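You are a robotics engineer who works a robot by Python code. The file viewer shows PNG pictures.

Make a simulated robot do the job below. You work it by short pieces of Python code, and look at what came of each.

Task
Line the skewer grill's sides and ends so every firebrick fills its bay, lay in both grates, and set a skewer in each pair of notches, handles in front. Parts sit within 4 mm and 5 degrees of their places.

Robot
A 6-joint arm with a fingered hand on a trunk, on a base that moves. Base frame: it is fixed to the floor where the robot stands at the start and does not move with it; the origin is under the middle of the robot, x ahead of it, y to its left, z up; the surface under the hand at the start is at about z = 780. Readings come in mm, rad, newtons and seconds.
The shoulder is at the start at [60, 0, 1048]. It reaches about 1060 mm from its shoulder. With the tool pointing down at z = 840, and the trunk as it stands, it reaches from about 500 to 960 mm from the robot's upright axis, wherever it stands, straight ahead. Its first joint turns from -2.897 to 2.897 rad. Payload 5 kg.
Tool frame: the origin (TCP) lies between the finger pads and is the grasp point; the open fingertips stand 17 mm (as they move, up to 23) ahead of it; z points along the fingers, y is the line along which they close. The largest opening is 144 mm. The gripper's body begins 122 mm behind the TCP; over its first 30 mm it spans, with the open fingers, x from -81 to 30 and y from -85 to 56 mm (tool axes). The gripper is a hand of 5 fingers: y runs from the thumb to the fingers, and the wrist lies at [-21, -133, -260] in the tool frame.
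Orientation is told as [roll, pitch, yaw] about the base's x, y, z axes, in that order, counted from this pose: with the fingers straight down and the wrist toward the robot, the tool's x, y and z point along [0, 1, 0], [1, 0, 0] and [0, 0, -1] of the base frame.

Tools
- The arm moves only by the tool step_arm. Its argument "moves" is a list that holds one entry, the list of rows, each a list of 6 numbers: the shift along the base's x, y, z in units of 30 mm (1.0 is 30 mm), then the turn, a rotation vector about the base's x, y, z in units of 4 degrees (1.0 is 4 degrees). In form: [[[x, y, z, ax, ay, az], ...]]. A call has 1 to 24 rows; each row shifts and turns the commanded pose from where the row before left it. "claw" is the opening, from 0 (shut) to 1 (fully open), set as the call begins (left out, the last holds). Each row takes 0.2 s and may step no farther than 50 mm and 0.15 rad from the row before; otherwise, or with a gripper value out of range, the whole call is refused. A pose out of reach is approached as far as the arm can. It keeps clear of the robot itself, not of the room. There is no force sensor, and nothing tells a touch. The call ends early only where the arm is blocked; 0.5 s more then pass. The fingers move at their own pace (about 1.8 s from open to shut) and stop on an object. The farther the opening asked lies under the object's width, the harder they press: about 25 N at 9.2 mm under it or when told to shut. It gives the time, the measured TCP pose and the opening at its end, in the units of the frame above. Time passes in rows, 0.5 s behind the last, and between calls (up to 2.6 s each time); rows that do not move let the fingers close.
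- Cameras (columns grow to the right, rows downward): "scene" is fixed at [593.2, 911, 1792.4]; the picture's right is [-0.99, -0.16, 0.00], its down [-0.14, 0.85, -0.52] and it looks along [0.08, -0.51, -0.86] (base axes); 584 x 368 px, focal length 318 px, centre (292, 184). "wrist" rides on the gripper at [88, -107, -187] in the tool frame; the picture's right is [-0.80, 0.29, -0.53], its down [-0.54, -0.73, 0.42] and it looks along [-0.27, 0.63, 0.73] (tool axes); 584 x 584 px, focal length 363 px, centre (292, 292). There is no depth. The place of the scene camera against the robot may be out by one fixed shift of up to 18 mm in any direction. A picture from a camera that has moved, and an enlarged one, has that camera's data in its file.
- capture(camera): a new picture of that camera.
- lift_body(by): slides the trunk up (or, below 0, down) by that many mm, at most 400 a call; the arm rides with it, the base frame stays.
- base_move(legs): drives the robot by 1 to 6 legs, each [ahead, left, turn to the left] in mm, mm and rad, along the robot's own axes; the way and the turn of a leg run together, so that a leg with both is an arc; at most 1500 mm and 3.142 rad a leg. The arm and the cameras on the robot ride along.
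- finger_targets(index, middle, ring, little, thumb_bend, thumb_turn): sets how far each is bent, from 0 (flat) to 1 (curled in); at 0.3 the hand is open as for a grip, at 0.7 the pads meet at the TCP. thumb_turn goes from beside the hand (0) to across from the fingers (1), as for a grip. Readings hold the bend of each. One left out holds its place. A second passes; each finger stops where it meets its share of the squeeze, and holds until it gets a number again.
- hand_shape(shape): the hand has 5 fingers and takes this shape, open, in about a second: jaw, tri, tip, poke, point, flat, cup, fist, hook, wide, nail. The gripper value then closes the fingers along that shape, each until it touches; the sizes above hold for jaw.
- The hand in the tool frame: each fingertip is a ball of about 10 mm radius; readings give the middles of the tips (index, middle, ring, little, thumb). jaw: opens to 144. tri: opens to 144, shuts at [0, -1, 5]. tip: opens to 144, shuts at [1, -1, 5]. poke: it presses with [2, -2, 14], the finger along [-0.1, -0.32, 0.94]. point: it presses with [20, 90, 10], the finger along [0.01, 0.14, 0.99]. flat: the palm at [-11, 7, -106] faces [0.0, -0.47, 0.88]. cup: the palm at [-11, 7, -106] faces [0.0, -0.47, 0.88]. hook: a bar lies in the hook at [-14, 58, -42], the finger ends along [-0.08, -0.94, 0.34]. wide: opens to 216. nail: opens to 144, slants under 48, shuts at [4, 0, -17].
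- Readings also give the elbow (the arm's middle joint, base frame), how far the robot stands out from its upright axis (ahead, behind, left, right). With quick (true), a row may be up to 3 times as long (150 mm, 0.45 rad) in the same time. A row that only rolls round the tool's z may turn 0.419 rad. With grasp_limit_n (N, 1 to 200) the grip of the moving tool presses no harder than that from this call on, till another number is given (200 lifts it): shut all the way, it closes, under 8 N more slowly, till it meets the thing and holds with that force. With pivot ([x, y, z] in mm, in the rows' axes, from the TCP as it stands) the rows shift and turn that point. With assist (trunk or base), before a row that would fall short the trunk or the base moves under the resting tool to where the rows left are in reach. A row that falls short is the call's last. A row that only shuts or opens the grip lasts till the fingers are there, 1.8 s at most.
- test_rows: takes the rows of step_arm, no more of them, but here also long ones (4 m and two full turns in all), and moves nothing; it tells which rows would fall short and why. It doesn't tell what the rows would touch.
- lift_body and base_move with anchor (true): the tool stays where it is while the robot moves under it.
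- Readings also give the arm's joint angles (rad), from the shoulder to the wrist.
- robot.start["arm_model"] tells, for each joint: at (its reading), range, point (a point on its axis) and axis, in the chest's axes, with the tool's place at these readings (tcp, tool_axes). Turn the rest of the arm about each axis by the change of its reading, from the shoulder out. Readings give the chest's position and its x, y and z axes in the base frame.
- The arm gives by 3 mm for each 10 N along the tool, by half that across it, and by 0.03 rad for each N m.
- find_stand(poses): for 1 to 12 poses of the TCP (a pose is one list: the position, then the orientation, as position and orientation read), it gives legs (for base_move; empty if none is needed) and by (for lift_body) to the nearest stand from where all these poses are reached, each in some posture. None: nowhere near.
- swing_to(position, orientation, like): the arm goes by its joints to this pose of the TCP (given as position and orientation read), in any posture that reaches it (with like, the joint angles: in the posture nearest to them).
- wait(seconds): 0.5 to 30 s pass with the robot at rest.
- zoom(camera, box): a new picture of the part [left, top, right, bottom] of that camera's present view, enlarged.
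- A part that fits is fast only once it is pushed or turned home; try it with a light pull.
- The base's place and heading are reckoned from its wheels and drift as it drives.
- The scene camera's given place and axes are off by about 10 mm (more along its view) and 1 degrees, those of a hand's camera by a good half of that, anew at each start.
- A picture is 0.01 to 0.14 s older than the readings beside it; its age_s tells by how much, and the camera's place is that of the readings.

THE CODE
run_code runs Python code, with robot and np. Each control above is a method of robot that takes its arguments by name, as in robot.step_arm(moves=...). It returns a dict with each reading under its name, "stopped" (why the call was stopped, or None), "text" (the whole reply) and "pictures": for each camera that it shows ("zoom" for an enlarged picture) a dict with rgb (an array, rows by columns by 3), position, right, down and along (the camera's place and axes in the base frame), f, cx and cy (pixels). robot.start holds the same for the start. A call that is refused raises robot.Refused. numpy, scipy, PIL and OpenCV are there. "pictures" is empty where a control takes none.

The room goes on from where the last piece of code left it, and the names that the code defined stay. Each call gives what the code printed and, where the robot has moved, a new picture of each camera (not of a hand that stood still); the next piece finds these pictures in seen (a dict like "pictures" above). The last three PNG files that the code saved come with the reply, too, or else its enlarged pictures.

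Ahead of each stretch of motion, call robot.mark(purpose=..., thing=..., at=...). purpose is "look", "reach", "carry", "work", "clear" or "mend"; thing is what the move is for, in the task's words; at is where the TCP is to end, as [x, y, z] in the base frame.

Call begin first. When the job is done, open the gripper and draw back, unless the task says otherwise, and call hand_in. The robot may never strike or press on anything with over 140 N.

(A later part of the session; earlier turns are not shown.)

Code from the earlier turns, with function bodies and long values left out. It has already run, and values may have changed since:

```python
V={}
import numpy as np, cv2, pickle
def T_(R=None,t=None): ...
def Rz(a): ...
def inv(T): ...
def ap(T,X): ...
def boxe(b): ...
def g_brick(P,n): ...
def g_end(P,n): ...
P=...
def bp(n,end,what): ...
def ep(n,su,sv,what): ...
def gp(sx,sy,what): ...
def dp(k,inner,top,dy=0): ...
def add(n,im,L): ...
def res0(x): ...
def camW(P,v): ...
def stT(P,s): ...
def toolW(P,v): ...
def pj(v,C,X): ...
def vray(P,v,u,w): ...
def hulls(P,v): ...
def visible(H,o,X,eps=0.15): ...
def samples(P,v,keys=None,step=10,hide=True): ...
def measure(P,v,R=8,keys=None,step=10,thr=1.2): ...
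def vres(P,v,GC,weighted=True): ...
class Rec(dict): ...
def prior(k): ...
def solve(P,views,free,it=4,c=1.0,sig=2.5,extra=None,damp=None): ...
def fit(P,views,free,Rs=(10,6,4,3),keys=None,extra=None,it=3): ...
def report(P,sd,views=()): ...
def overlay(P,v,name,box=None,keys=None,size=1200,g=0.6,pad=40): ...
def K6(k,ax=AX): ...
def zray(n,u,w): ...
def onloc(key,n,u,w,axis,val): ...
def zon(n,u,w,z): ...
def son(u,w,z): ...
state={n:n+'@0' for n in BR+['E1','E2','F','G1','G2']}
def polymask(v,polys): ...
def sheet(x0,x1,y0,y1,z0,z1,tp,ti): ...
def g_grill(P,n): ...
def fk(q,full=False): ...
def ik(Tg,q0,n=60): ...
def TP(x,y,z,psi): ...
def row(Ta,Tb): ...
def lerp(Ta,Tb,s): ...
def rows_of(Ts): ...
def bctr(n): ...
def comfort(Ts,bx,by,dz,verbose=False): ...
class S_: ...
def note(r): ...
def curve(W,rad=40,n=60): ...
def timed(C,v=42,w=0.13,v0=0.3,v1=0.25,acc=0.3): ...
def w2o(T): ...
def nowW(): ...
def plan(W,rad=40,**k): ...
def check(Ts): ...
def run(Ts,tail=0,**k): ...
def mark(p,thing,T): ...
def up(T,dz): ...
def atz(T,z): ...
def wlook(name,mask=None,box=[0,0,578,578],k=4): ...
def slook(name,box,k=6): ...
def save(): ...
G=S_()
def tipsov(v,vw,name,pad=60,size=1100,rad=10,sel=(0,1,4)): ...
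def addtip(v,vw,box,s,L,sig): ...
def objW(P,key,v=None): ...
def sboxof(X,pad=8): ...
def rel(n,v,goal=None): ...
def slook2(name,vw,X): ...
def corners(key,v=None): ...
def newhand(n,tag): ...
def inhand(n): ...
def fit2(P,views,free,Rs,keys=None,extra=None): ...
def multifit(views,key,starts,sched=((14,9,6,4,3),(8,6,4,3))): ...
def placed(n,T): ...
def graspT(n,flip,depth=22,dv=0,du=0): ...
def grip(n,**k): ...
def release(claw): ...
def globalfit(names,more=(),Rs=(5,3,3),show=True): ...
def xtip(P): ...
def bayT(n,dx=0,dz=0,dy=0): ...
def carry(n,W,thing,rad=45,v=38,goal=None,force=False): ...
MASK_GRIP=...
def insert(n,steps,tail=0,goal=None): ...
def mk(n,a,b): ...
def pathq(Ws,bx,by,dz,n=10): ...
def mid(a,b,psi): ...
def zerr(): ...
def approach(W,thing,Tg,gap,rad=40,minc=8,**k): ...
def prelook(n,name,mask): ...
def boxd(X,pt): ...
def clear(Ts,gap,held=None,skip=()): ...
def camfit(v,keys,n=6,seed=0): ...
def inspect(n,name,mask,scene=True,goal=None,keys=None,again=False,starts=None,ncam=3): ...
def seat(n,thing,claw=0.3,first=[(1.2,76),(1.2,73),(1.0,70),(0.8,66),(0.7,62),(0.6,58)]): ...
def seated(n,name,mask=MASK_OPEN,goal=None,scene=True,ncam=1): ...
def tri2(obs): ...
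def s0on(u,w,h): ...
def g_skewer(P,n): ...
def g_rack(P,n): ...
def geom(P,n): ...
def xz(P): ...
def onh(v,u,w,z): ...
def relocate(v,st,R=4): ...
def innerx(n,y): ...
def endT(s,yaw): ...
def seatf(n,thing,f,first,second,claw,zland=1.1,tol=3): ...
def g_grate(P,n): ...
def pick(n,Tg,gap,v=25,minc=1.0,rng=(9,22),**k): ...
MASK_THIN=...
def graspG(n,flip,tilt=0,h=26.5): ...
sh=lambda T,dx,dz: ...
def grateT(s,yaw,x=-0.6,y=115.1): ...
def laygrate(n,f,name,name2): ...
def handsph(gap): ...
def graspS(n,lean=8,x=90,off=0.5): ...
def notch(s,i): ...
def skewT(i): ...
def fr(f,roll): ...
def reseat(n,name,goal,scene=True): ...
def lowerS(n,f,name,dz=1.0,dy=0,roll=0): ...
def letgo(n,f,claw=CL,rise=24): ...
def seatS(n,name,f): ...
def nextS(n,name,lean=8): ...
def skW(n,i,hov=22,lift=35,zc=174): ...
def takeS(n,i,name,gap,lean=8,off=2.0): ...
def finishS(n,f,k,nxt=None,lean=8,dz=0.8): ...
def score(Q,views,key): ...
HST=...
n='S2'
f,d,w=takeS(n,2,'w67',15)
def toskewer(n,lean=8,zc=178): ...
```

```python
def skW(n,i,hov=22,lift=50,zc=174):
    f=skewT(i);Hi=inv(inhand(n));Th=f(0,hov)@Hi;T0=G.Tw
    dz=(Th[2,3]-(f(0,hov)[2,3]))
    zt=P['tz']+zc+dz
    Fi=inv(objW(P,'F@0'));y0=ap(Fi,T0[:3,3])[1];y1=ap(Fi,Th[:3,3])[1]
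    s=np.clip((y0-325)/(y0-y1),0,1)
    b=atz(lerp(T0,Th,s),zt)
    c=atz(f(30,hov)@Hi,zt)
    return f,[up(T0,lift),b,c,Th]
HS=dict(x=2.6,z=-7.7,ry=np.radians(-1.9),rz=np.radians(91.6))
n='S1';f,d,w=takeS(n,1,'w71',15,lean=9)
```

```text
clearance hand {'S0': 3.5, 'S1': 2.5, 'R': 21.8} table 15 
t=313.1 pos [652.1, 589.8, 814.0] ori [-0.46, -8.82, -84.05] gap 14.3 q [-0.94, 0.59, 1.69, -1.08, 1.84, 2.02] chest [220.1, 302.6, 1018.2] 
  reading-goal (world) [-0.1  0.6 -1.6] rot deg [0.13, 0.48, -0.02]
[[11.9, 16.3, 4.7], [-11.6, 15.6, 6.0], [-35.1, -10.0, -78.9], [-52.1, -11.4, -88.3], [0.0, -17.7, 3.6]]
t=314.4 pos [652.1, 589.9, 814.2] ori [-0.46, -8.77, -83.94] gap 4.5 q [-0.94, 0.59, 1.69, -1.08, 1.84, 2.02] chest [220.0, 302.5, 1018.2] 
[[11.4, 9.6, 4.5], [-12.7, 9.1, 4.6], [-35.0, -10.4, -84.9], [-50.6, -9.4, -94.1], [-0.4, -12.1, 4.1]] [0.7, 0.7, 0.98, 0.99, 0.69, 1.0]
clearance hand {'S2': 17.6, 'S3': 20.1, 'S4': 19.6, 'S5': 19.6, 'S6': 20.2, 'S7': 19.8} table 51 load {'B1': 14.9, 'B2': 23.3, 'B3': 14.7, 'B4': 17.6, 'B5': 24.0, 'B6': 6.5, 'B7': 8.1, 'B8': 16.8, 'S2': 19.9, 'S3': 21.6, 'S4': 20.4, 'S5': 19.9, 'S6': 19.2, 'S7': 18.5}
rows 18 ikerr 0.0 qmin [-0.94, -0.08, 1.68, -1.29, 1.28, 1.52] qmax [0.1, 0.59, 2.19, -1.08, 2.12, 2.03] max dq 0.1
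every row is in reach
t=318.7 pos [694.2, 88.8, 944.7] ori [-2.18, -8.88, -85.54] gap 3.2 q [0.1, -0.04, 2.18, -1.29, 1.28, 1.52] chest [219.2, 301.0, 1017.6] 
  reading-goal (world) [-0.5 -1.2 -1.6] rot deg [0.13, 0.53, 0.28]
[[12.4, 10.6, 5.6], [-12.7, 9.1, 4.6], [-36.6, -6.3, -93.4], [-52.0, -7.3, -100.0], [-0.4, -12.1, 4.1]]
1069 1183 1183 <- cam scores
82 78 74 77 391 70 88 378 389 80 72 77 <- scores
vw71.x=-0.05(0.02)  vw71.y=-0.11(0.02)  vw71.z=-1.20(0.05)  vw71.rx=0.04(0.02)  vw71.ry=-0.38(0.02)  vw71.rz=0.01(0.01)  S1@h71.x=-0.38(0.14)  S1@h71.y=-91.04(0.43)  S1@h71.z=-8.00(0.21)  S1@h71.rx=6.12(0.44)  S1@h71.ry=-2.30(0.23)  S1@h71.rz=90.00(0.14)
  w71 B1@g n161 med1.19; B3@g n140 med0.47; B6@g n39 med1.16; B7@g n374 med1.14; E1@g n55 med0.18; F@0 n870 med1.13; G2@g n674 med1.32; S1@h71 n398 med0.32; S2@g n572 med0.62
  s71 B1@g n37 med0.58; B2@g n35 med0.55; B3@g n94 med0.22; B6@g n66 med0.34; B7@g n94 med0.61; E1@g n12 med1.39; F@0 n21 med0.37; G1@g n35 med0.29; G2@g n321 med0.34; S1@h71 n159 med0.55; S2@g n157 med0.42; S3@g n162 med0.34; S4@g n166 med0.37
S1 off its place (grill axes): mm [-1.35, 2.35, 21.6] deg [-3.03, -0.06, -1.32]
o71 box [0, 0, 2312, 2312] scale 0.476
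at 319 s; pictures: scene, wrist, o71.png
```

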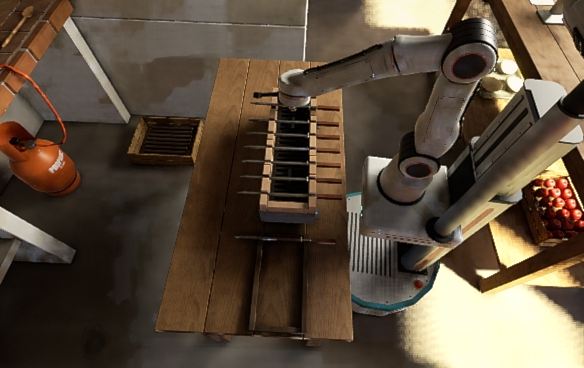

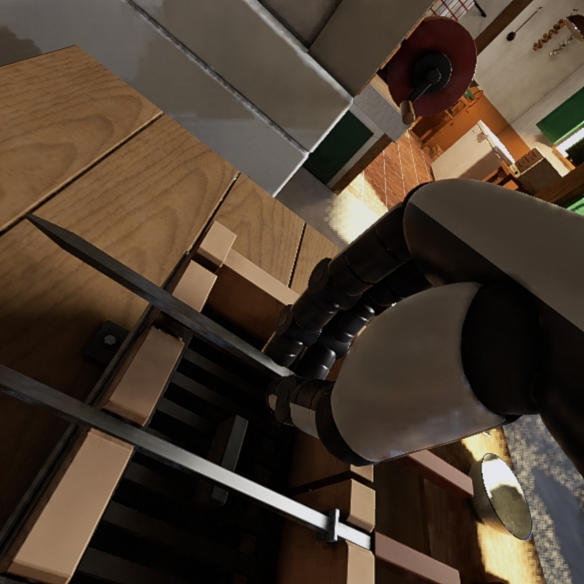

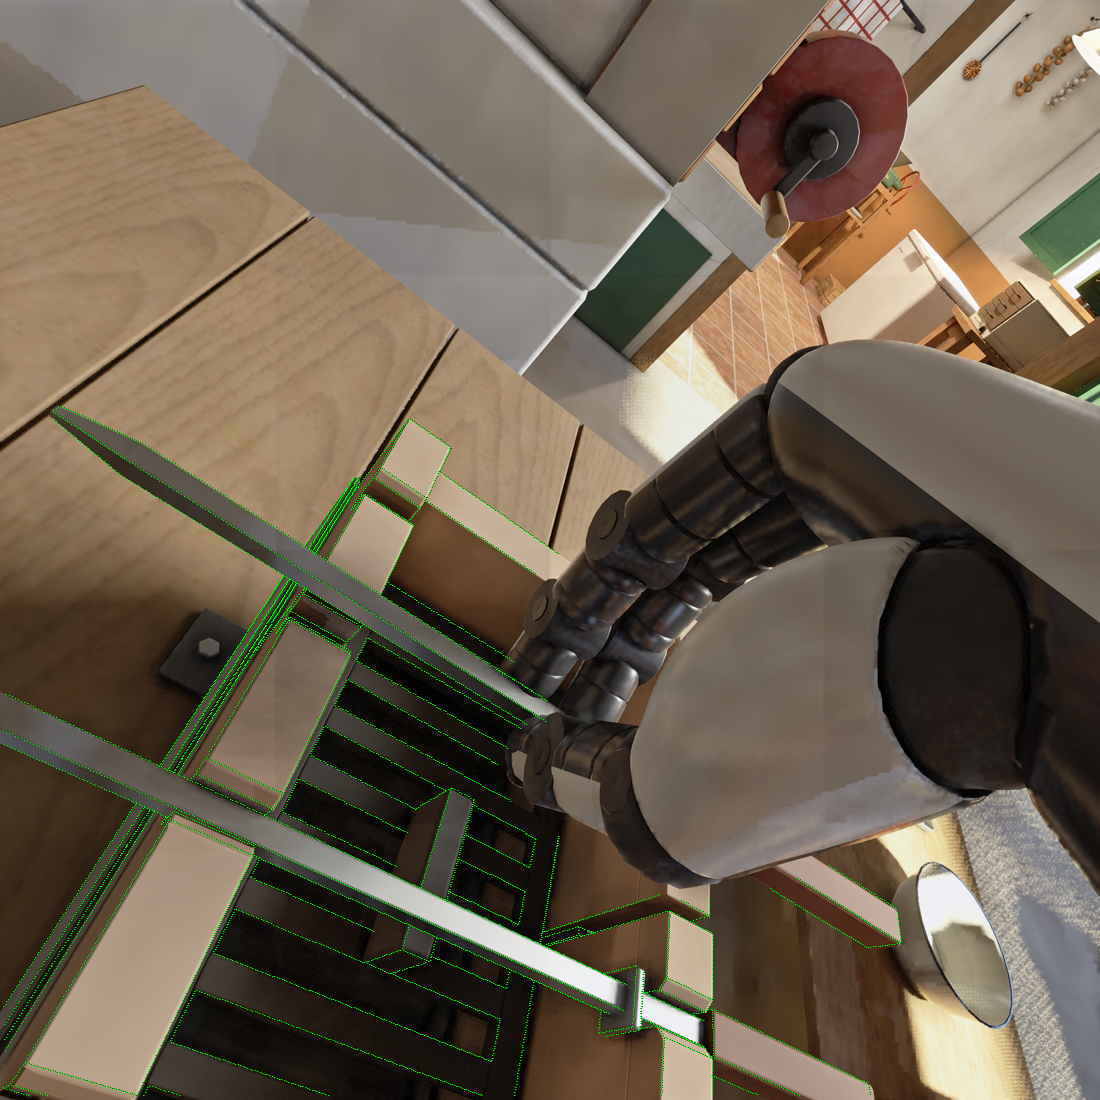

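```python
ok=finishS('S1',f,72,None)
if ok:
    for ln in (17,19):
        Tg,Tp,W=toskewer('S0',ln);W[0]=T_(None,[0,12,0])@W[0]
        Ts=plan(W,rad=[25,50,20]);print([t[:3,3].round(0).tolist() for t in Ts[-8:]]);clear(Ts[3:],15);check(Ts)
```

```text
clearance hand {'G2': 19.6, 'S2': 23.7} table 126 load {'B1': 12.6, 'B3': 24.3, 'B6': 0.8, 'B7': 0.8}
t=319.9 pos [695.9, 88.0, 923.1] ori [-2.29, -6.07, -84.22] gap 3.1 q [0.14, -0.01, 2.2, -1.24, 1.2, 1.52] chest [219.3, 300.9, 1017.7] 
  reading-goal (world) [ 0.4 -1.3 -1.7] rot deg [0.04, -0.0, 0.09]
[[12.4, 10.6, 5.6], [-12.7, 9.1, 4.6], [-35.8, -6.3, -92.6], [-52.0, -7.3, -100.0], [-0.4, -12.1, 4.1]] zerr -1.7309863734275268
1210 1227 <- cam scores
362 363 362 362 <- scores
vw72.x=0.33(0.02)  vw72.y=0.37(0.02)  vw72.z=-1.39(0.05)  vw72.rx=-0.04(0.02)  vw72.ry=-0.23(0.02)  vw72.rz=-0.03(0.01)  S1@h72.x=0.14(0.14)  S1@h72.y=-90.90(0.42)  S1@h72.z=-8.29(0.21)  S1@h72.rx=5.96(0.47)  S1@h72.ry=-2.35(0.23)  S1@h72.rz=90.26(0.14)
  w72 B1@g n171 med1.42; B3@g n148 med0.64; B6@g n34 med1.12; B7@g n437 med1.23; E1@g n50 med0.16; F@0 n970 med0.88; G2@g n622 med1.23; S1@h72 n369 med0.25; S2@g n600 med0.59; S3@g n22 med1.21
  s72 B1@g n24 med0.65; B2@g n42 med0.54; B3@g n101 med0.25; B4@g n7 med0.30; B6@g n52 med0.24; B7@g n97 med0.51; E1@g n7 med2.46; F@0 n24 med0.36; G1@g n64 med0.38; G2@g n318 med0.42; S1@h72 n152 med0.59; S2@g n158 med0.42; S3@g n162 med0.32; S4@g n166 med0.36
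S1 off its place (grill axes): mm [0.35, -0.36, 0.78] deg [-0.24, 0.12, 0.21]
o72 box [0, 700, 2100, 2312] scale 0.571
far end dy 0.2 dz 0.4
clearance hand {'G2': 19.1, 'S2': 19.9} table 125 
t=321.8 pos [696.1, 89.2, 947.9] ori [-2.29, -6.07, -84.22] gap 14.2 q [0.14, -0.05, 2.16, -1.22, 1.24, 1.44] chest [219.2, 301.0, 1017.6] 
  reading-goal (world) [ 0.4 -0.3 -0.9] rot deg [0.16, -0.13, 0.14]
[[11.8, 17.0, 5.5], [-12.0, 16.7, 4.9], [-34.9, -10.1, -79.0], [-51.3, -10.4, -89.7], [0.2, -18.8, 4.2]]
1223 1221 <- cam scores
316 356 174 341 178 346 146 336 <- scores
S1@g.x=-88.62(0.38)  S1@g.y=-150.03(0.17)  S1@g.z=138.14(0.25)  S1@g.rx=0.56(0.52)  S1@g.ry=0.16(0.20)  S1@g.rz=0.34(0.13)
  w73 S1@g n338 med0.26
  s73 S1@g n155 med0.56
S1 off its place (grill axes): mm [0.45, -0.5, 1.02] deg [0.56, 0.16, 0.62]
o73 box [0, 700, 2100, 2312] scale 0.476
[[665.0, 439.0, 960.0], [661.0, 479.0, 960.0], [658.0, 519.0, 960.0], [655.0, 555.0, 945.0], [654.0, 558.0, 906.0], [655.0, 554.0, 872.0], [655.0, 552.0, 850.0], [655.0, 552.0, 840.0]]
clearance hand {'E2': 10.0, 'F': 10.5, 'S0': 12.1, 'S2': 23.5, 'S3': 19.6, 'S4': 18.6, 'S5': 18.2, 'S6': 18.4, 'S7': 17.5} table 37 
rows 17 ikerr 0.0 qmin [-0.94, -0.08, 1.63, -1.42, 1.25, 1.43] qmax [0.13, 0.59, 2.18, -1.23, 2.28, 1.95] max dq 0.12
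every row is in reach
[[665.0, 439.0, 960.0], [661.0, 479.0, 960.0], [658.0, 519.0, 960.0], [655.0, 555.0, 945.0], [654.0, 558.0, 906.0], [655.0, 554.0, 872.0], [655.0, 553.0, 850.0], [655.0, 553.0, 840.0]]
clearance hand {'E2': 12.3, 'F': 13.2, 'S0': 11.5, 'S2': 23.6, 'S3': 19.5, 'S4': 18.4, 'S5': 17.9, 'S6': 18.1, 'S7': 17.1} table 36 
rows 17 ikerr 0.0 qmin [-0.95, -0.08, 1.62, -1.47, 1.25, 1.43] qmax [0.13, 0.61, 2.18, -1.23, 2.32, 1.93] max dq 0.12
every row is in reach
at 322 s; pictures: scene, wrist, o72.png, o73.png
```

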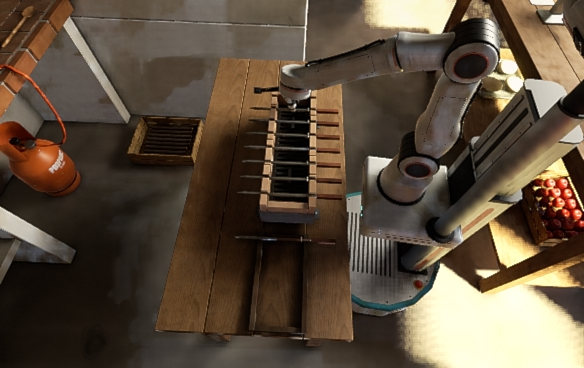

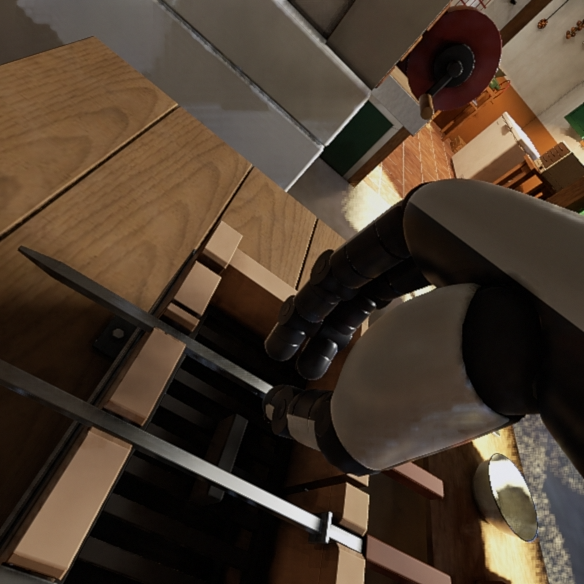

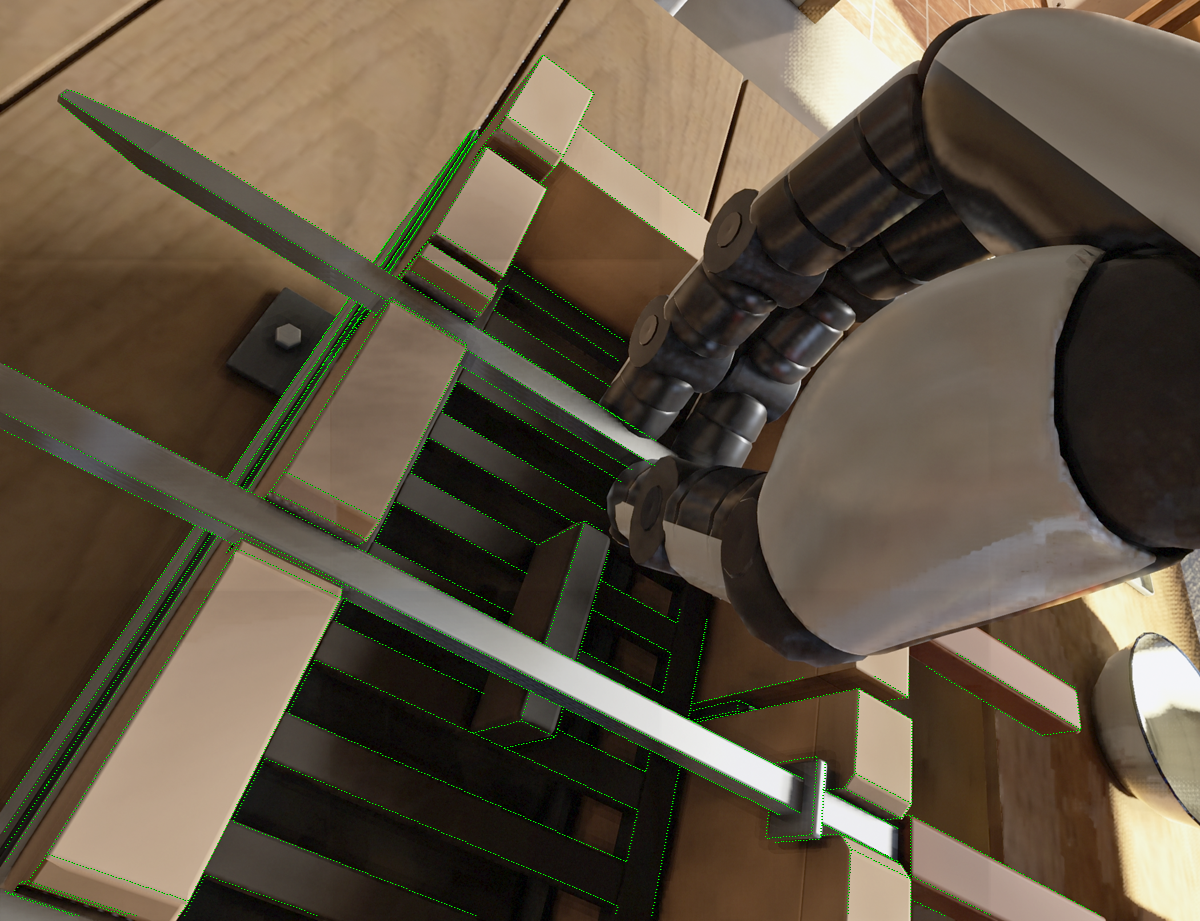

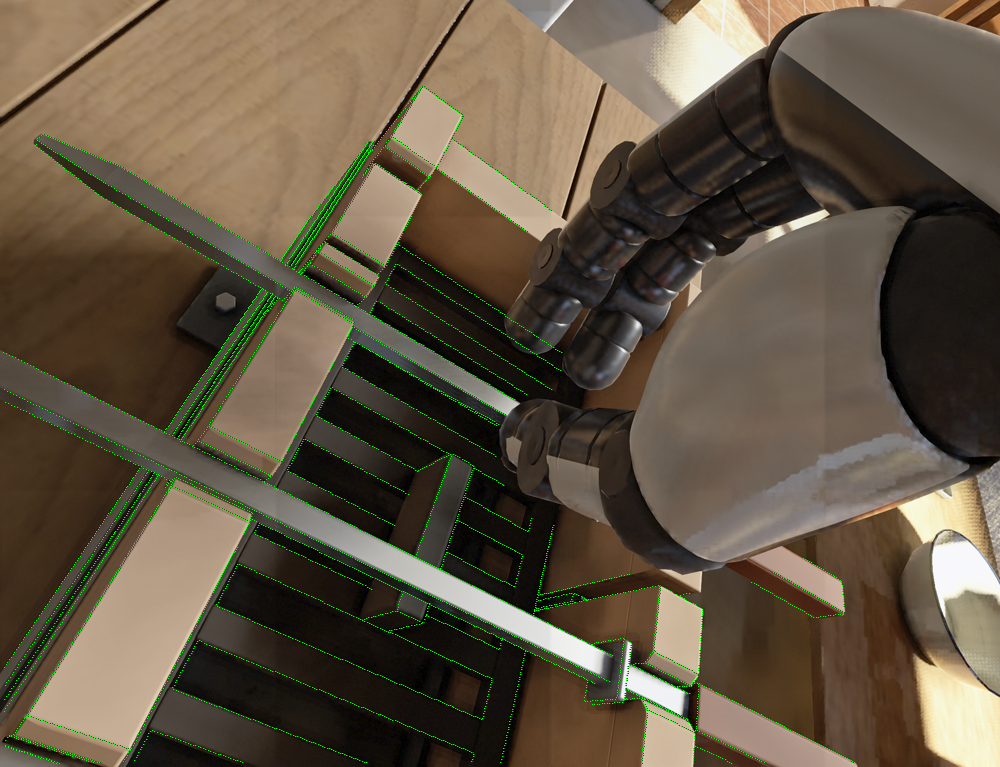

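```python
n='S0'
Tg=graspS(n,18,off=3);Tp=up(Tg,25);T0=G.Tw;zt=P['tz']+178
b=T_(None,[0,12,0])@atz(T0,zt);c=T_(None,[-1.5,14,0])@atz(Tp,zt+4)
ok=approach([b,c,T_(None,[0,2,0])@up(Tp,25),Tp],'skewer',Tg,15,rad=[25,45,20])
assert ok
v=prelook(n,'w74',MASK_GRIP);overlay(P,v,'o74',size=1200)
```

```text
clearance hand {'E2': 12.6, 'F': 13.1, 'S0': 12.8, 'S2': 24.1, 'S3': 20.3, 'S4': 19.8, 'S5': 20.0, 'S6': 20.7, 'S7': 20.2} table 37 
rows 17 ikerr 0.0 qmin [-0.95, -0.08, 1.61, -1.45, 1.25, 1.43] qmax [0.13, 0.6, 2.18, -1.23, 2.32, 1.94] max dq 0.12
every row is in reach
t=325.8 pos [656.5, 554.7, 839.6] ori [0.4, -17.93, -84.05] gap 14.2 q [-0.94, 0.6, 1.7, -1.25, 2.01, 1.95] chest [220.1, 303.4, 1017.8] 
  reading-goal (world) [ 1.  -0.5 -0.3] rot deg [0.11, -0.36, 0.15]
1036 1026 <- cam scores
vw74.x=-0.31(0.03)  vw74.y=1.07(0.04)  vw74.z=0.01(0.06)  vw74.rx=-0.12(0.01)  vw74.ry=0.03(0.02)  vw74.rz=0.03(0.01)
  w74 S0@0 n376 med0.34
  object shift [np.float64(-0.16), np.float64(-0.01), np.float64(-0.0)]
o74 box [0, 0, 2312, 2312] scale 0.519
at 326 s; pictures: scene, wrist, o74.png
```

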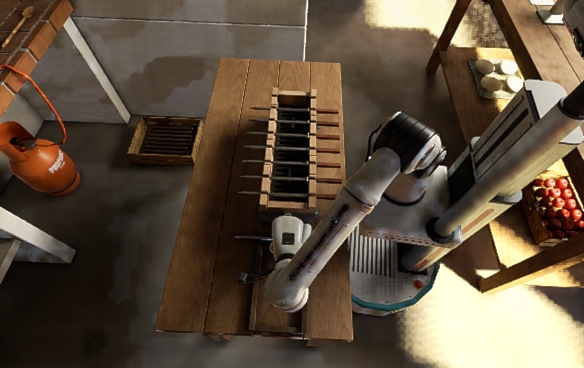

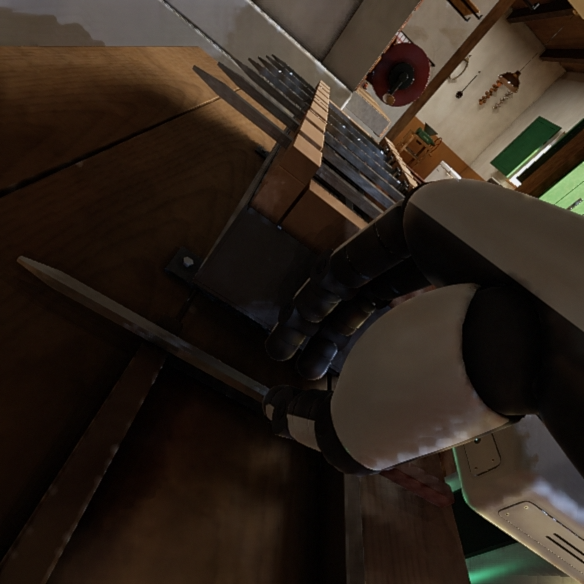

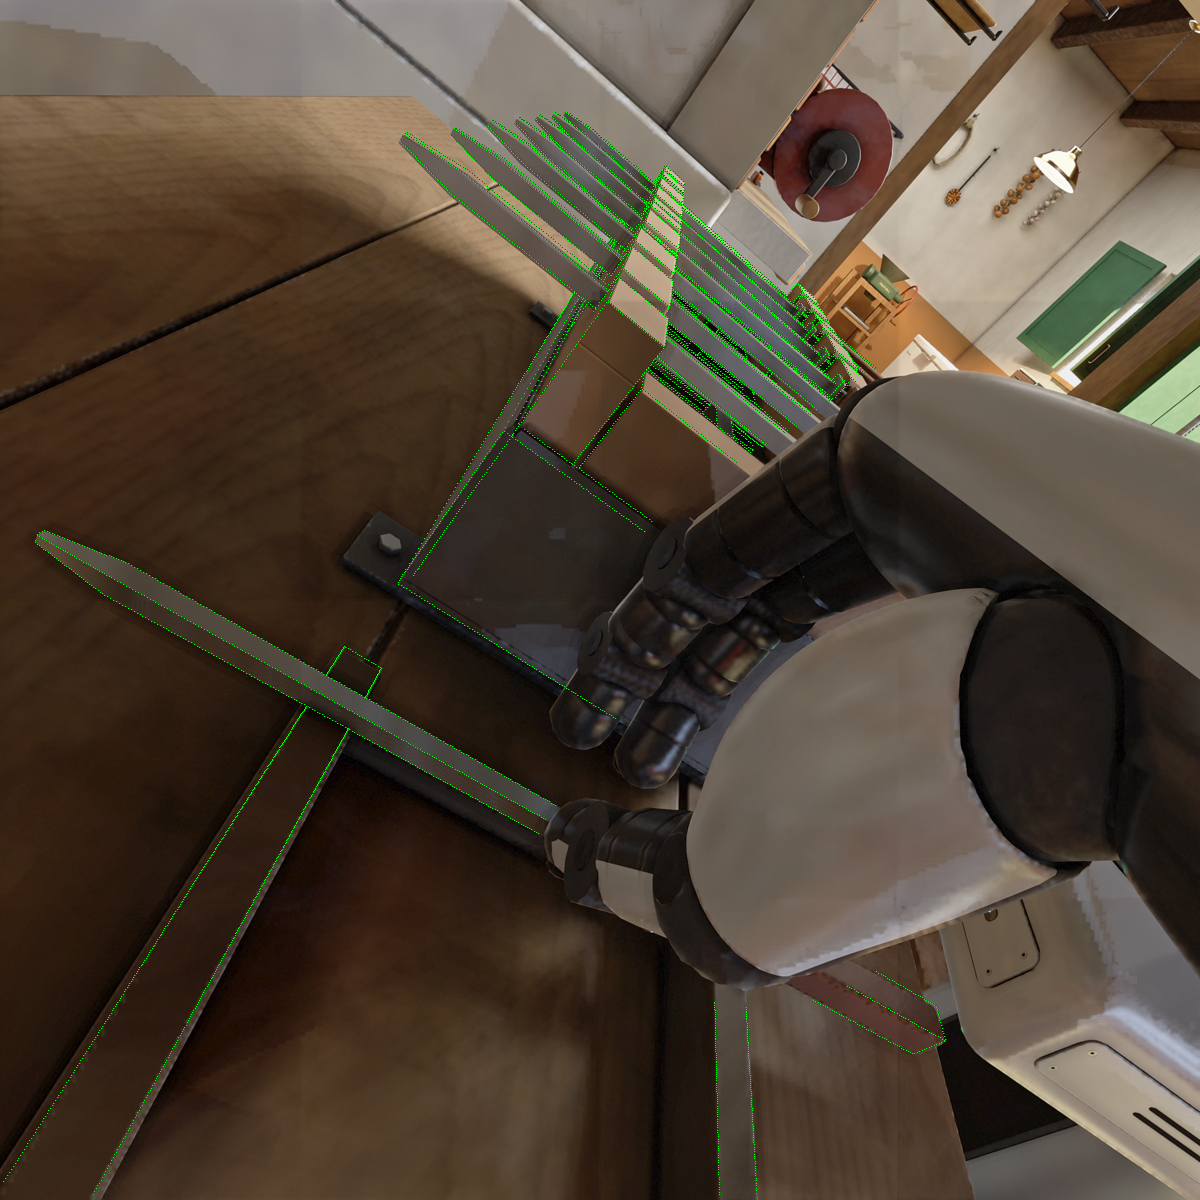

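```python
Tg=up(graspS(n,18,off=1.2),0.8)
r=pick(n,Tg,14.2,v=14,minc=0.5,rng=(0.5,9))
HST2=[(0,0,0,0,0,0),(0,0,0,-0.1,0,0),(0,0,0,-0.2,0,0),(2,0,0,-0.1,0,0.022),(-2,0,0,-0.1,0,-0.022),(1,0,0,-0.1,0,0.011),(-1,0,0,-0.1,0,-0.011),(3,0,-1,-0.1,0,0.033),(0,0,2,-0.1,0,0),(0,0,-2,-0.1,0,0)]
d,w=inspect('S0','w75',MASK_THIN,goal=objW(P,'S0@0'),ncam=0,starts=HST2)
overlay(P,V['w75'],'o75',size=1200,box=[0,700,2100,2312])
```

```text
clearance hand {'E2': 11.0, 'F': 7.2, 'S0': 2.6, 'R': 13.2} table 13 
t=326.8 pos [654.0, 554.0, 815.8] ori [-0.4, -17.7, -84.11] gap 14.2 q [-0.94, 0.64, 1.7, -1.22, 1.96, 1.99] chest [220.2, 303.4, 1017.7] 
  reading-goal (world) [-1.6  0.6  0.1] rot deg [0.25, 0.42, -0.15]
[[11.8, 17.0, 5.5], [-12.0, 16.7, 4.9], [-35.1, -9.8, -77.3], [-52.1, -11.0, -87.7], [0.2, -18.8, 4.2]]
t=328.1 pos [654.0, 554.1, 815.9] ori [-0.34, -17.7, -83.82] gap 3.5 q [-0.94, 0.63, 1.7, -1.22, 1.96, 1.99] chest [220.1, 303.4, 1017.7] 
[[11.7, 10.2, 5.1], [-11.9, 10.0, 4.5], [-35.6, -8.6, -86.7], [-50.4, -9.8, -94.8], [0.1, -12.2, 2.8]] [0.7, 0.7, 0.99, 1.0, 0.69, 1.0]
678 681 <- cam scores
339 333 340 339 73 339 339 339 64 339 340 <- scores
vw75.x=0.24(0.03)  vw75.y=0.44(0.14)  vw75.z=-1.64(0.09)  vw75.rx=0.06(0.01)  vw75.ry=-0.07(0.02)  vw75.rz=0.16(0.01)  S0@h75.x=-1.09(0.12)  S0@h75.y=-89.58(0.40)  S0@h75.z=-5.38(0.23)  S0@h75.rx=8.08(0.47)  S0@h75.ry=-0.05(0.19)  S0@h75.rz=89.58(0.12)
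  w75 B1@g n27 med0.73; B2@g n68 med0.47; B3@g n78 med0.54; B4@g n2 med1.72; B5@g n104 med2.48; B6@g n43 med0.68; B7@g n70 med0.55; E2@g n56 med2.40; F@0 n253 med0.93; G2@g n75 med1.57; S0@h75 n398 med0.24; S1@g n137 med1.81; S2@g n140 med0.84; S3@g n137 med0.70; S4@g n158 med0.97; S5@g n188 med1.09; S6@g n152 med1.74; S7@g n231 med0.50; R@0 n288 med0.53
  s75 S0@h75 n108 med1.07; R@0 n100 med1.56
S0 off its place (grill axes): mm [1.23, 3.01, 1.67] deg [-9.48, 0.03, -0.61]
o75 box [0, 700, 2100, 2312] scale 0.571
at 328 s; pictures: scene, wrist, o75.png
```

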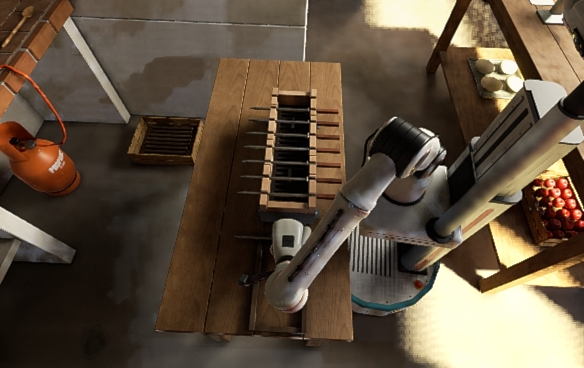

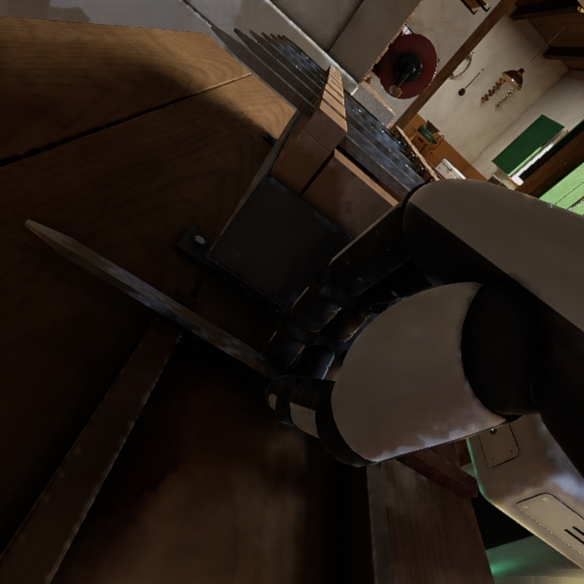

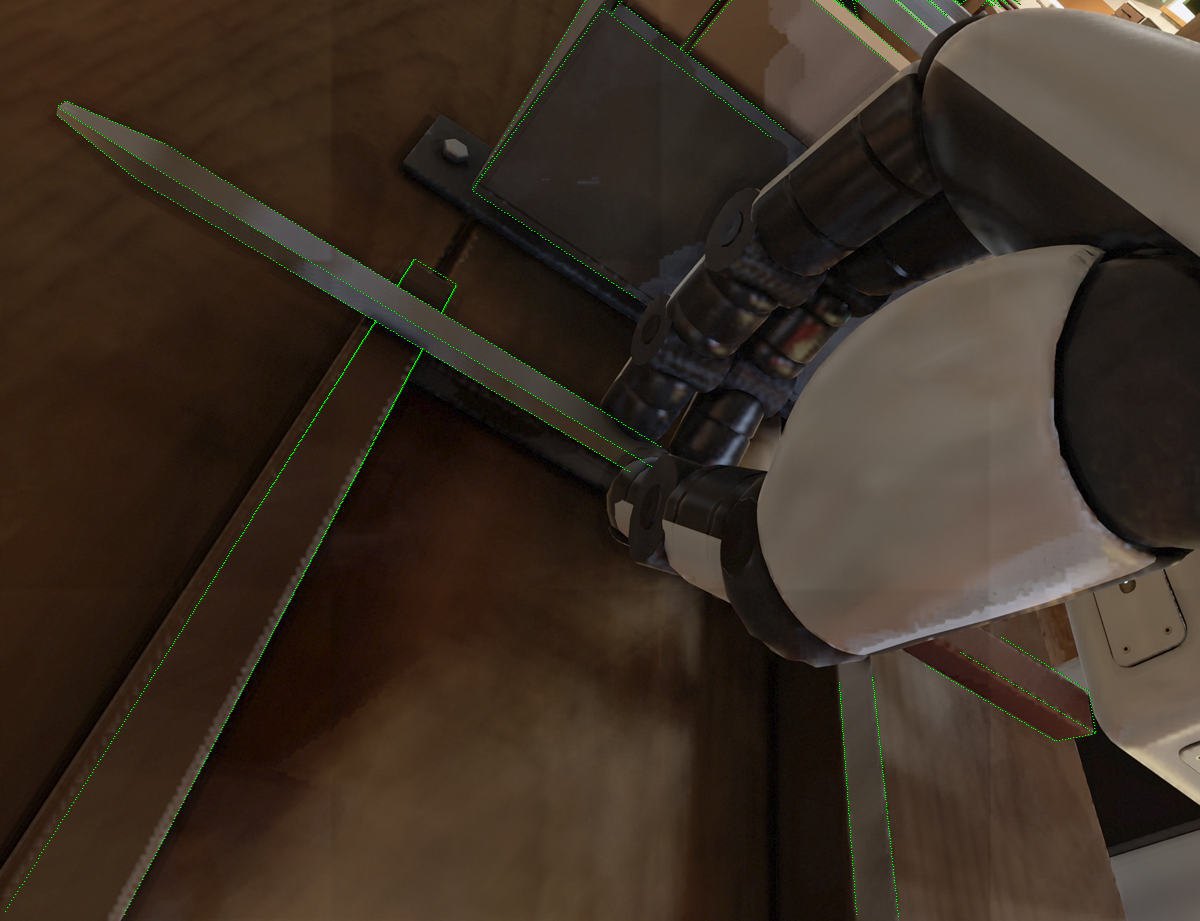

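```python
k=state[n];P[k+'.z']-=3.1;P[k+'.ry']=np.radians(-2.1)
f=skewT(0);Hi=inv(inhand(n));Th=f(0,22)@Hi;T0=G.Tw
zt=P['tz']+174+(Th[2,3]-f(0,22)[2,3])
W=[T_(None,[-0.5,5,0])@up(T0,30),T_(None,[-1.5,14,0])@atz(T0,zt+6),atz(f(30,22)@Hi,zt),Th]
ok=carry(n,W,'skewer',rad=[20,40,25],v=42,goal=f())
assert ok
d,w=inspect(n,'w76',MASK_THIN,goal=f(),ncam=2,starts=HST)
overlay(P,V['w76'],'o76',size=1200)
```

```text
clearance hand {'E1': 17.0, 'E2': 17.2, 'F': 21.7, 'S1': 18.3, 'S2': 21.2, 'S3': 21.8, 'S4': 21.6, 'S5': 22.1, 'S6': 23.1, 'S7': 23.0} table 51 load {'B1': 7.9, 'B3': 19.7, 'B4': 19.9, 'B6': 6.6, 'B7': 21.4, 'B8': 20.3, 'E1': 22.6, 'S1': 19.3, 'S2': 22.1, 'S3': 22.8, 'S4': 21.8, 'S5': 21.8, 'S6': 21.7, 'S7': 21.6}
rows 19 ikerr 0.0 qmin [-0.95, -0.09, 1.62, -1.46, 1.12, 1.43] qmax [0.27, 0.63, 2.21, -1.22, 2.32, 1.99] max dq 0.12
every row is in reach
t=332.5 pos [698.1, 29.5, 946.8] ori [-1.78, -8.02, -82.96] gap 3.0 q [0.27, -0.02, 2.16, -1.26, 1.11, 1.44] chest [220.5, 300.4, 1019.0] 
  reading-goal (world) [-1.4 -0.5 -0.1] rot deg [0.09, -0.37, 0.69]
[[11.3, 9.6, 4.9], [-11.9, 10.0, 4.5], [-36.4, -5.4, -93.0], [-52.1, -7.8, -100.1], [-1.1, -11.7, 4.1]]
1006 1005 1004 1003 <- cam scores
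407 296 407 407 67 406 407 87 202 406 407 407 <- scores
vw76.x=0.11(0.03)  vw76.y=0.08(0.02)  vw76.z=-0.63(0.06)  vw76.rx=0.02(0.03)  vw76.ry=-0.31(0.02)  vw76.rz=-0.07(0.01)  S0@h76.x=0.42(0.14)  S0@h76.y=-90.05(0.47)  S0@h76.z=-8.55(0.22)  S0@h76.rx=7.68(0.44)  S0@h76.ry=-1.44(0.24)  S0@h76.rz=90.28(0.15)
  w76 B1@g n188 med1.88; B6@g n117 med0.46; B7@g n310 med0.79; E1@g n36 med0.65; F@0 n541 med0.55; G2@g n534 med1.42; S0@h76 n403 med0.29; S1@g n536 med0.32; S2@g n20 med1.86
  s76 B1@g n53 med0.44; B2@g n9 med0.30; B3@g n68 med0.21; B6@g n74 med0.29; B7@g n95 med0.57; E1@g n31 med0.40; F@0 n16 med0.40; G2@g n259 med0.39; S0@h76 n161 med0.62; S1@g n155 med0.56; S2@g n158 med0.42; S3@g n162 med0.30
S0 off its place (grill axes): mm [-1.63, -2.09, 22.02] deg [-0.39, 0.68, 1.17]
o76 box [0, 0, 2312, 2312] scale 0.519
at 332 s; pictures: scene, wrist, o76.png
```

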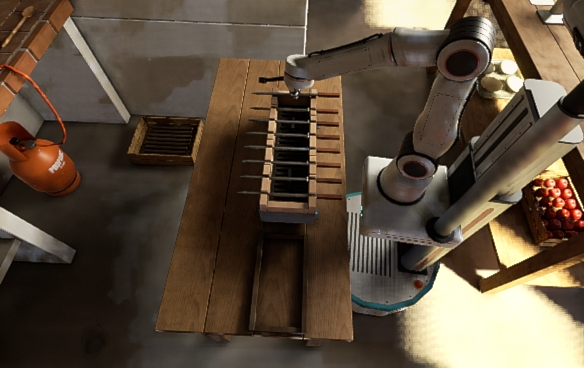

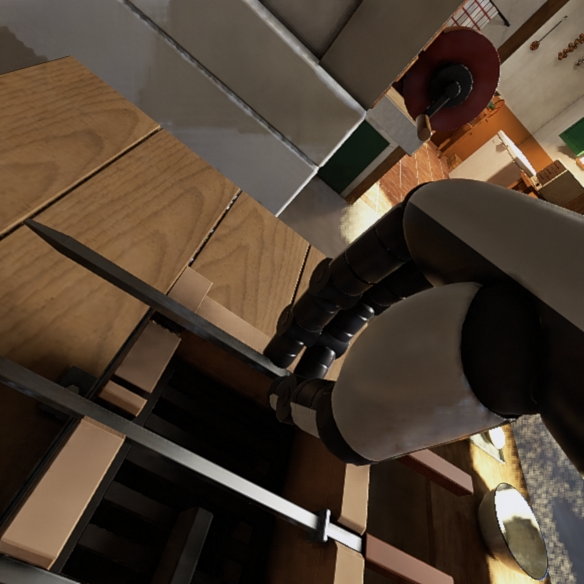

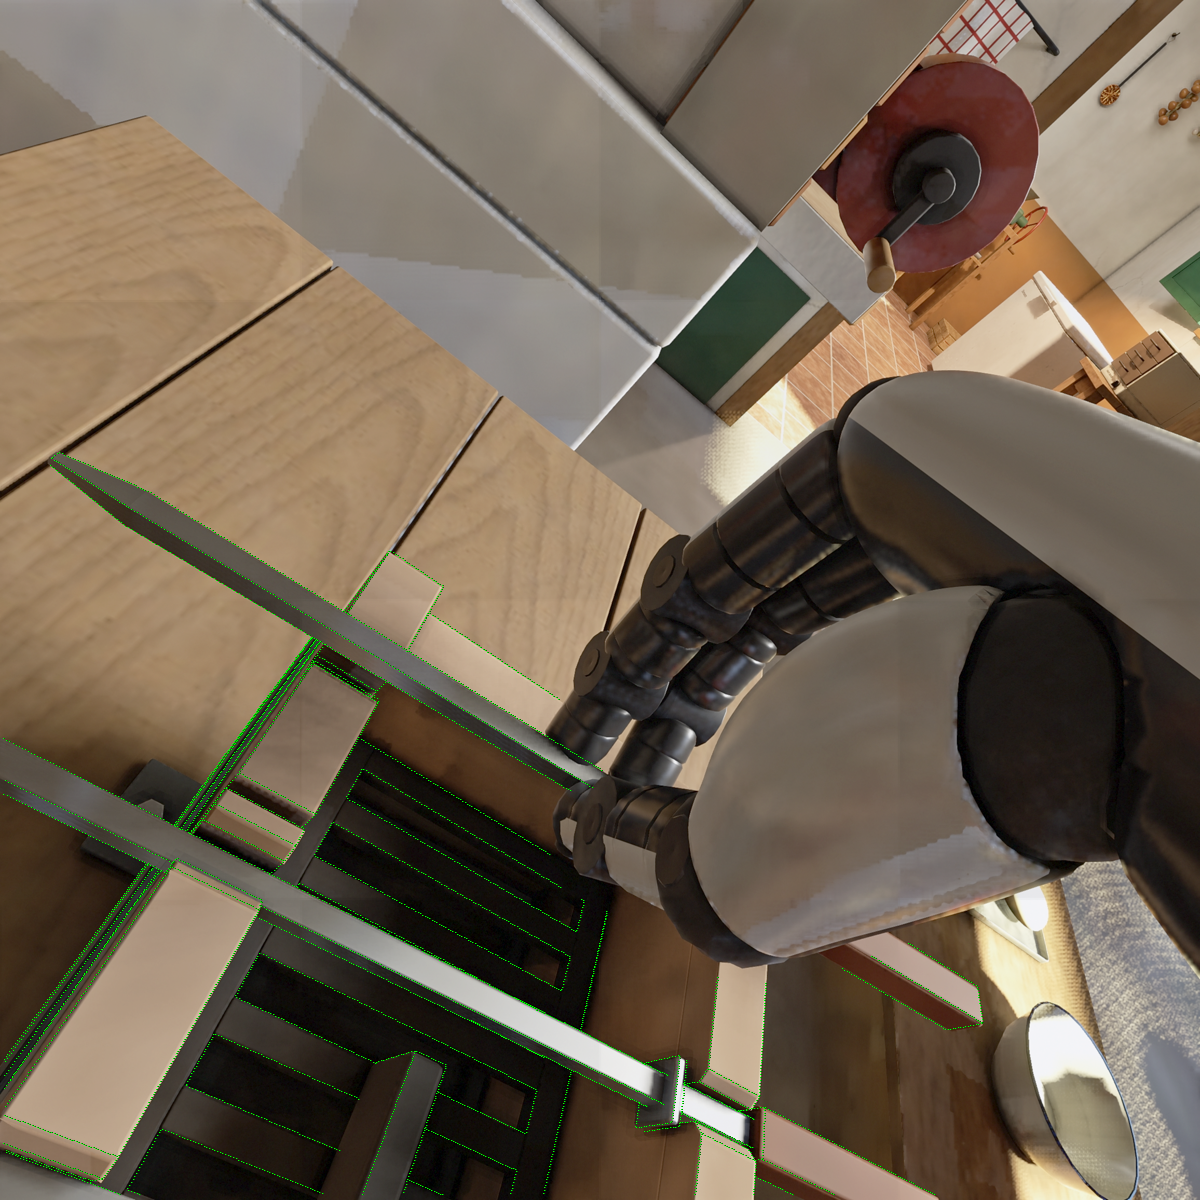

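```python
Hi=inv(inhand(n));Fi=inv(objW(P,'F@0'))
cE=ap(Fi,corners(state['E1']));print(cE.min(0),cE.max(0),(Fi@f())[:3,3])
ye,ze=cE[:,1].max(),cE[:,2].max()
for roll in (0,-4):
  for dz in (1.5,2.5,3.5):
    T=Fi@fr(f,roll)(0.5,dz)@Hi
    tips=ap(T,np.array([[13,13.8,5.3],[-11.5,14.5,5.2]]))
    print(roll,dz,tips.round(1).tolist(),(np.hypot(np.maximum(tips[:,1]-ye,0),np.maximum(tips[:,2]-ze,0))-10.5).round(1))
```

```text
[ -63.2 -252.    34.3] [  63.  -231.   134.4] [ -89.7 -209.6  137.1]
0 1.5 [[13.4, -222.6, 141.1], [-11.1, -223.1, 141.9]] [0.2 0.3]
0 2.5 [[13.4, -222.6, 142.1], [-11.1, -223.1, 142.9]] [0.8 1. ]
0 3.5 [[13.4, -222.6, 143.1], [-11.1, -223.1, 143.9]] [1.5 1.8]
-4 1.5 [[13.4, -222.4, 142.0], [-11.1, -222.9, 142.9]] [0.9 1.2]
-4 2.5 [[13.4, -222.4, 143.0], [-11.1, -222.9, 143.9]] [1.6 1.9]
-4 3.5 [[13.4, -222.4, 144.0], [-11.1, -222.9, 144.9]] [2.3 2.7]
at 332 s; pictures: none, as the robot has not moved
```

```python
d,w=lowerS(n,f,'w77',dz=3.0,dy=0.4,roll=-3)
```

```text
clearance hand {'E1': 3.5, 'S1': 22.6} table 129 load {'B1': 0.6, 'B6': 0.6, 'E1': 13.9}
t=333.7 pos [699.8, 30.6, 928.4] ori [-1.09, -10.49, -84.63] gap 3.0 q [0.24, 0.02, 2.19, -1.34, 1.12, 1.58] chest [220.6, 300.4, 1019.0] 
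  reading-goal (world) [ 0.1 -0.6 -0.4] rot deg [0.23, -0.27, -0.2]
[[11.3, 9.6, 4.9], [-11.9, 10.0, 4.5], [-36.4, -5.4, -93.0], [-52.1, -7.8, -100.1], [-1.1, -11.7, 4.1]] zerr -0.4308773983930223
957 1093 <- cam scores
373 372 373 351 <- scores
vw77.x=-0.41(0.02)  vw77.y=0.79(0.02)  vw77.z=-0.11(0.06)  vw77.rx=-0.17(0.03)  vw77.ry=-0.27(0.02)  vw77.rz=-0.05(0.01)  S0@h77.x=0.63(0.14)  S0@h77.y=-90.10(0.45)  S0@h77.z=-8.76(0.21)  S0@h77.rx=7.65(0.46)  S0@h77.ry=-1.59(0.24)  S0@h77.rz=90.44(0.15)
  w77 B1@g n217 med1.52; B6@g n115 med0.95; B7@g n313 med0.94; E1@g n50 med0.36; F@0 n612 med0.51; G2@g n488 med1.12; S0@h77 n388 med0.31; S1@g n586 med0.33; S2@g n23 med2.40
  s77 B1@g n52 med0.55; B2@g n17 med0.30; B3@g n77 med0.24; B6@g n74 med0.23; B7@g n97 med0.50; E1@g n39 med0.81; F@0 n16 med0.39; G2@g n287 med0.37; S0@h77 n145 med0.58; S1@g n155 med0.55; S2@g n158 med0.42; S3@g n162 med0.32; S4@g n17 med0.47
S0 off its place (grill axes): mm [0.21, 0.69, 3.25] deg [-2.99, -0.08, -0.14]
o77 box [0, 700, 2100, 2312] scale 0.571
at 334 s; pictures: scene, wrist, o77.png
```

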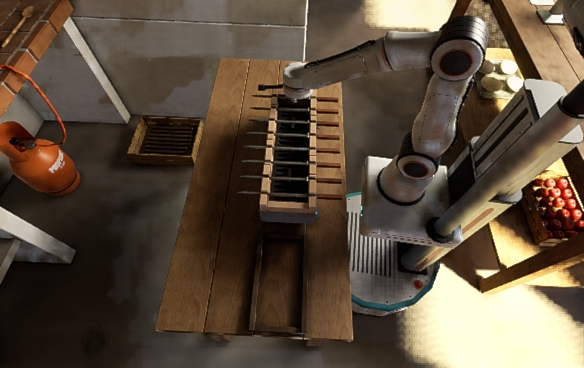

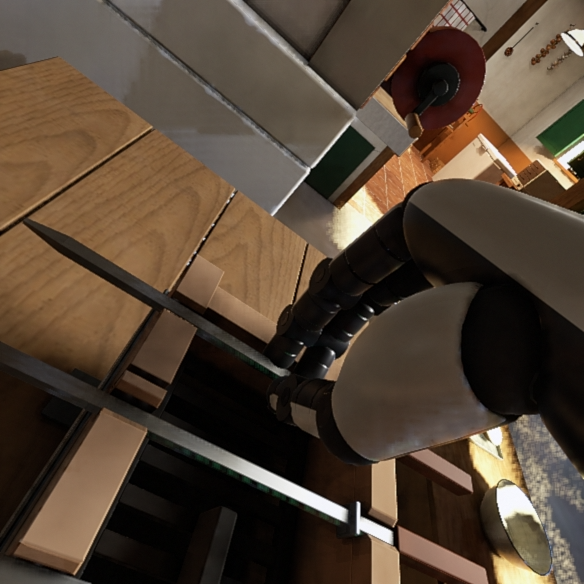

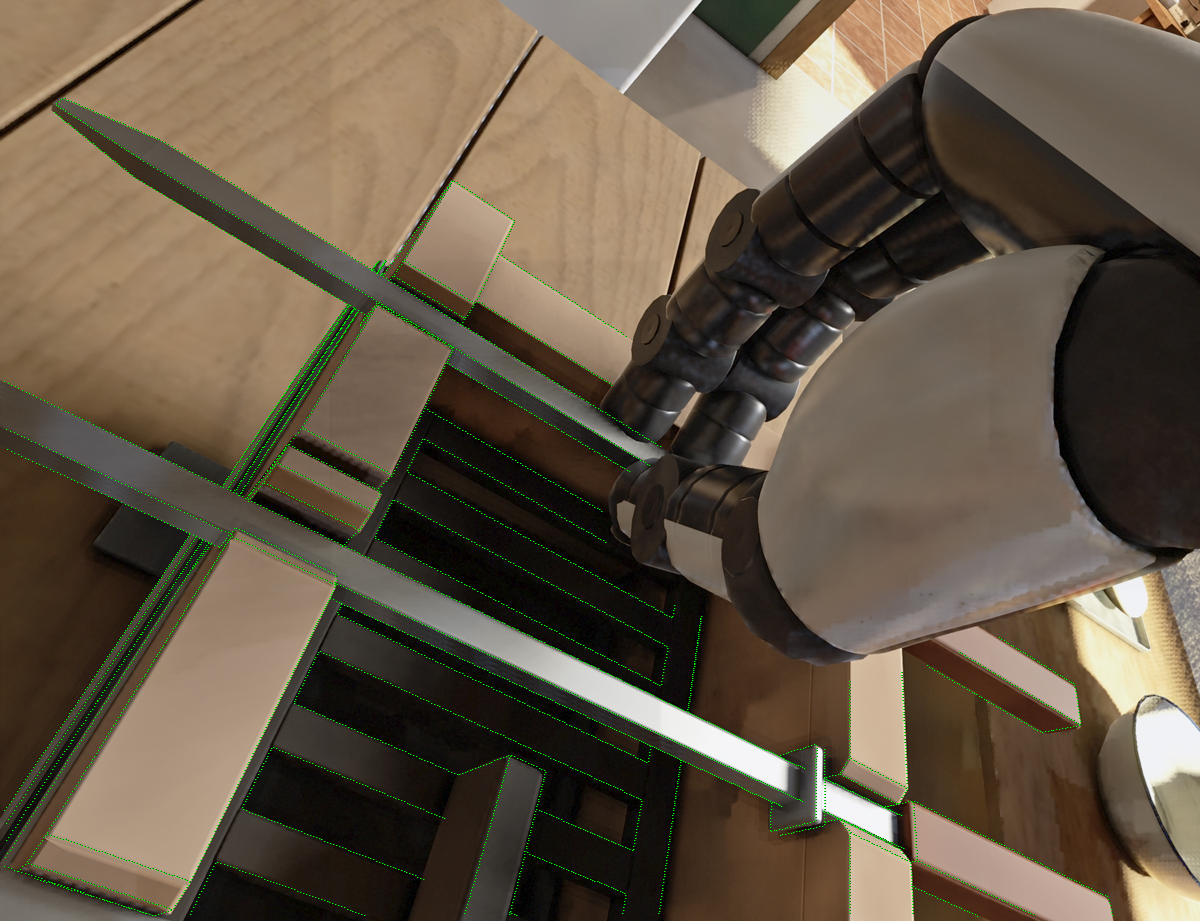

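```python
letgo('S0',f,claw=0.07,rise=40)
d,w=seatS('S0','w78',f)
overlay(P,V['w78'],'o78',size=1200,box=[0,700,2200,2312]);save()
```

```text
clearance hand {'E1': 2.2, 'S1': 20.6} table 129 
t=335.4 pos [700.1, 30.9, 967.6] ori [-1.09, -10.49, -84.63] gap 10.7 q [0.24, -0.04, 2.14, -1.3, 1.18, 1.45] chest [220.5, 300.5, 1019.0] 
  reading-goal (world) [ 0.1 -0.4 -1.6] rot deg [0.2, -0.31, 0.11]
[[11.5, 14.9, 5.4], [-11.8, 14.6, 5.2], [-34.8, -10.4, -80.2], [-51.8, -11.0, -89.2], [0.2, -16.5, 4.5]]
1011 1008 <- cam scores
358 381 179 371 180 357 144 367 <- scores
S0@g.x=-88.66(0.40)  S0@g.y=-210.24(0.19)  S0@g.z=138.05(0.26)  S0@g.rx=0.76(0.50)  S0@g.ry=0.19(0.21)  S0@g.rz=0.61(0.14)
  w78 S0@g n339 med0.32
  s78 S0@g n152 med0.52
S0 off its place (grill axes): mm [1.03, -0.65, 0.94] deg [0.76, 0.19, 0.63]
o78 box [0, 700, 2200, 2312] scale 0.545
at 335 s; pictures: scene, wrist, o78.png
```

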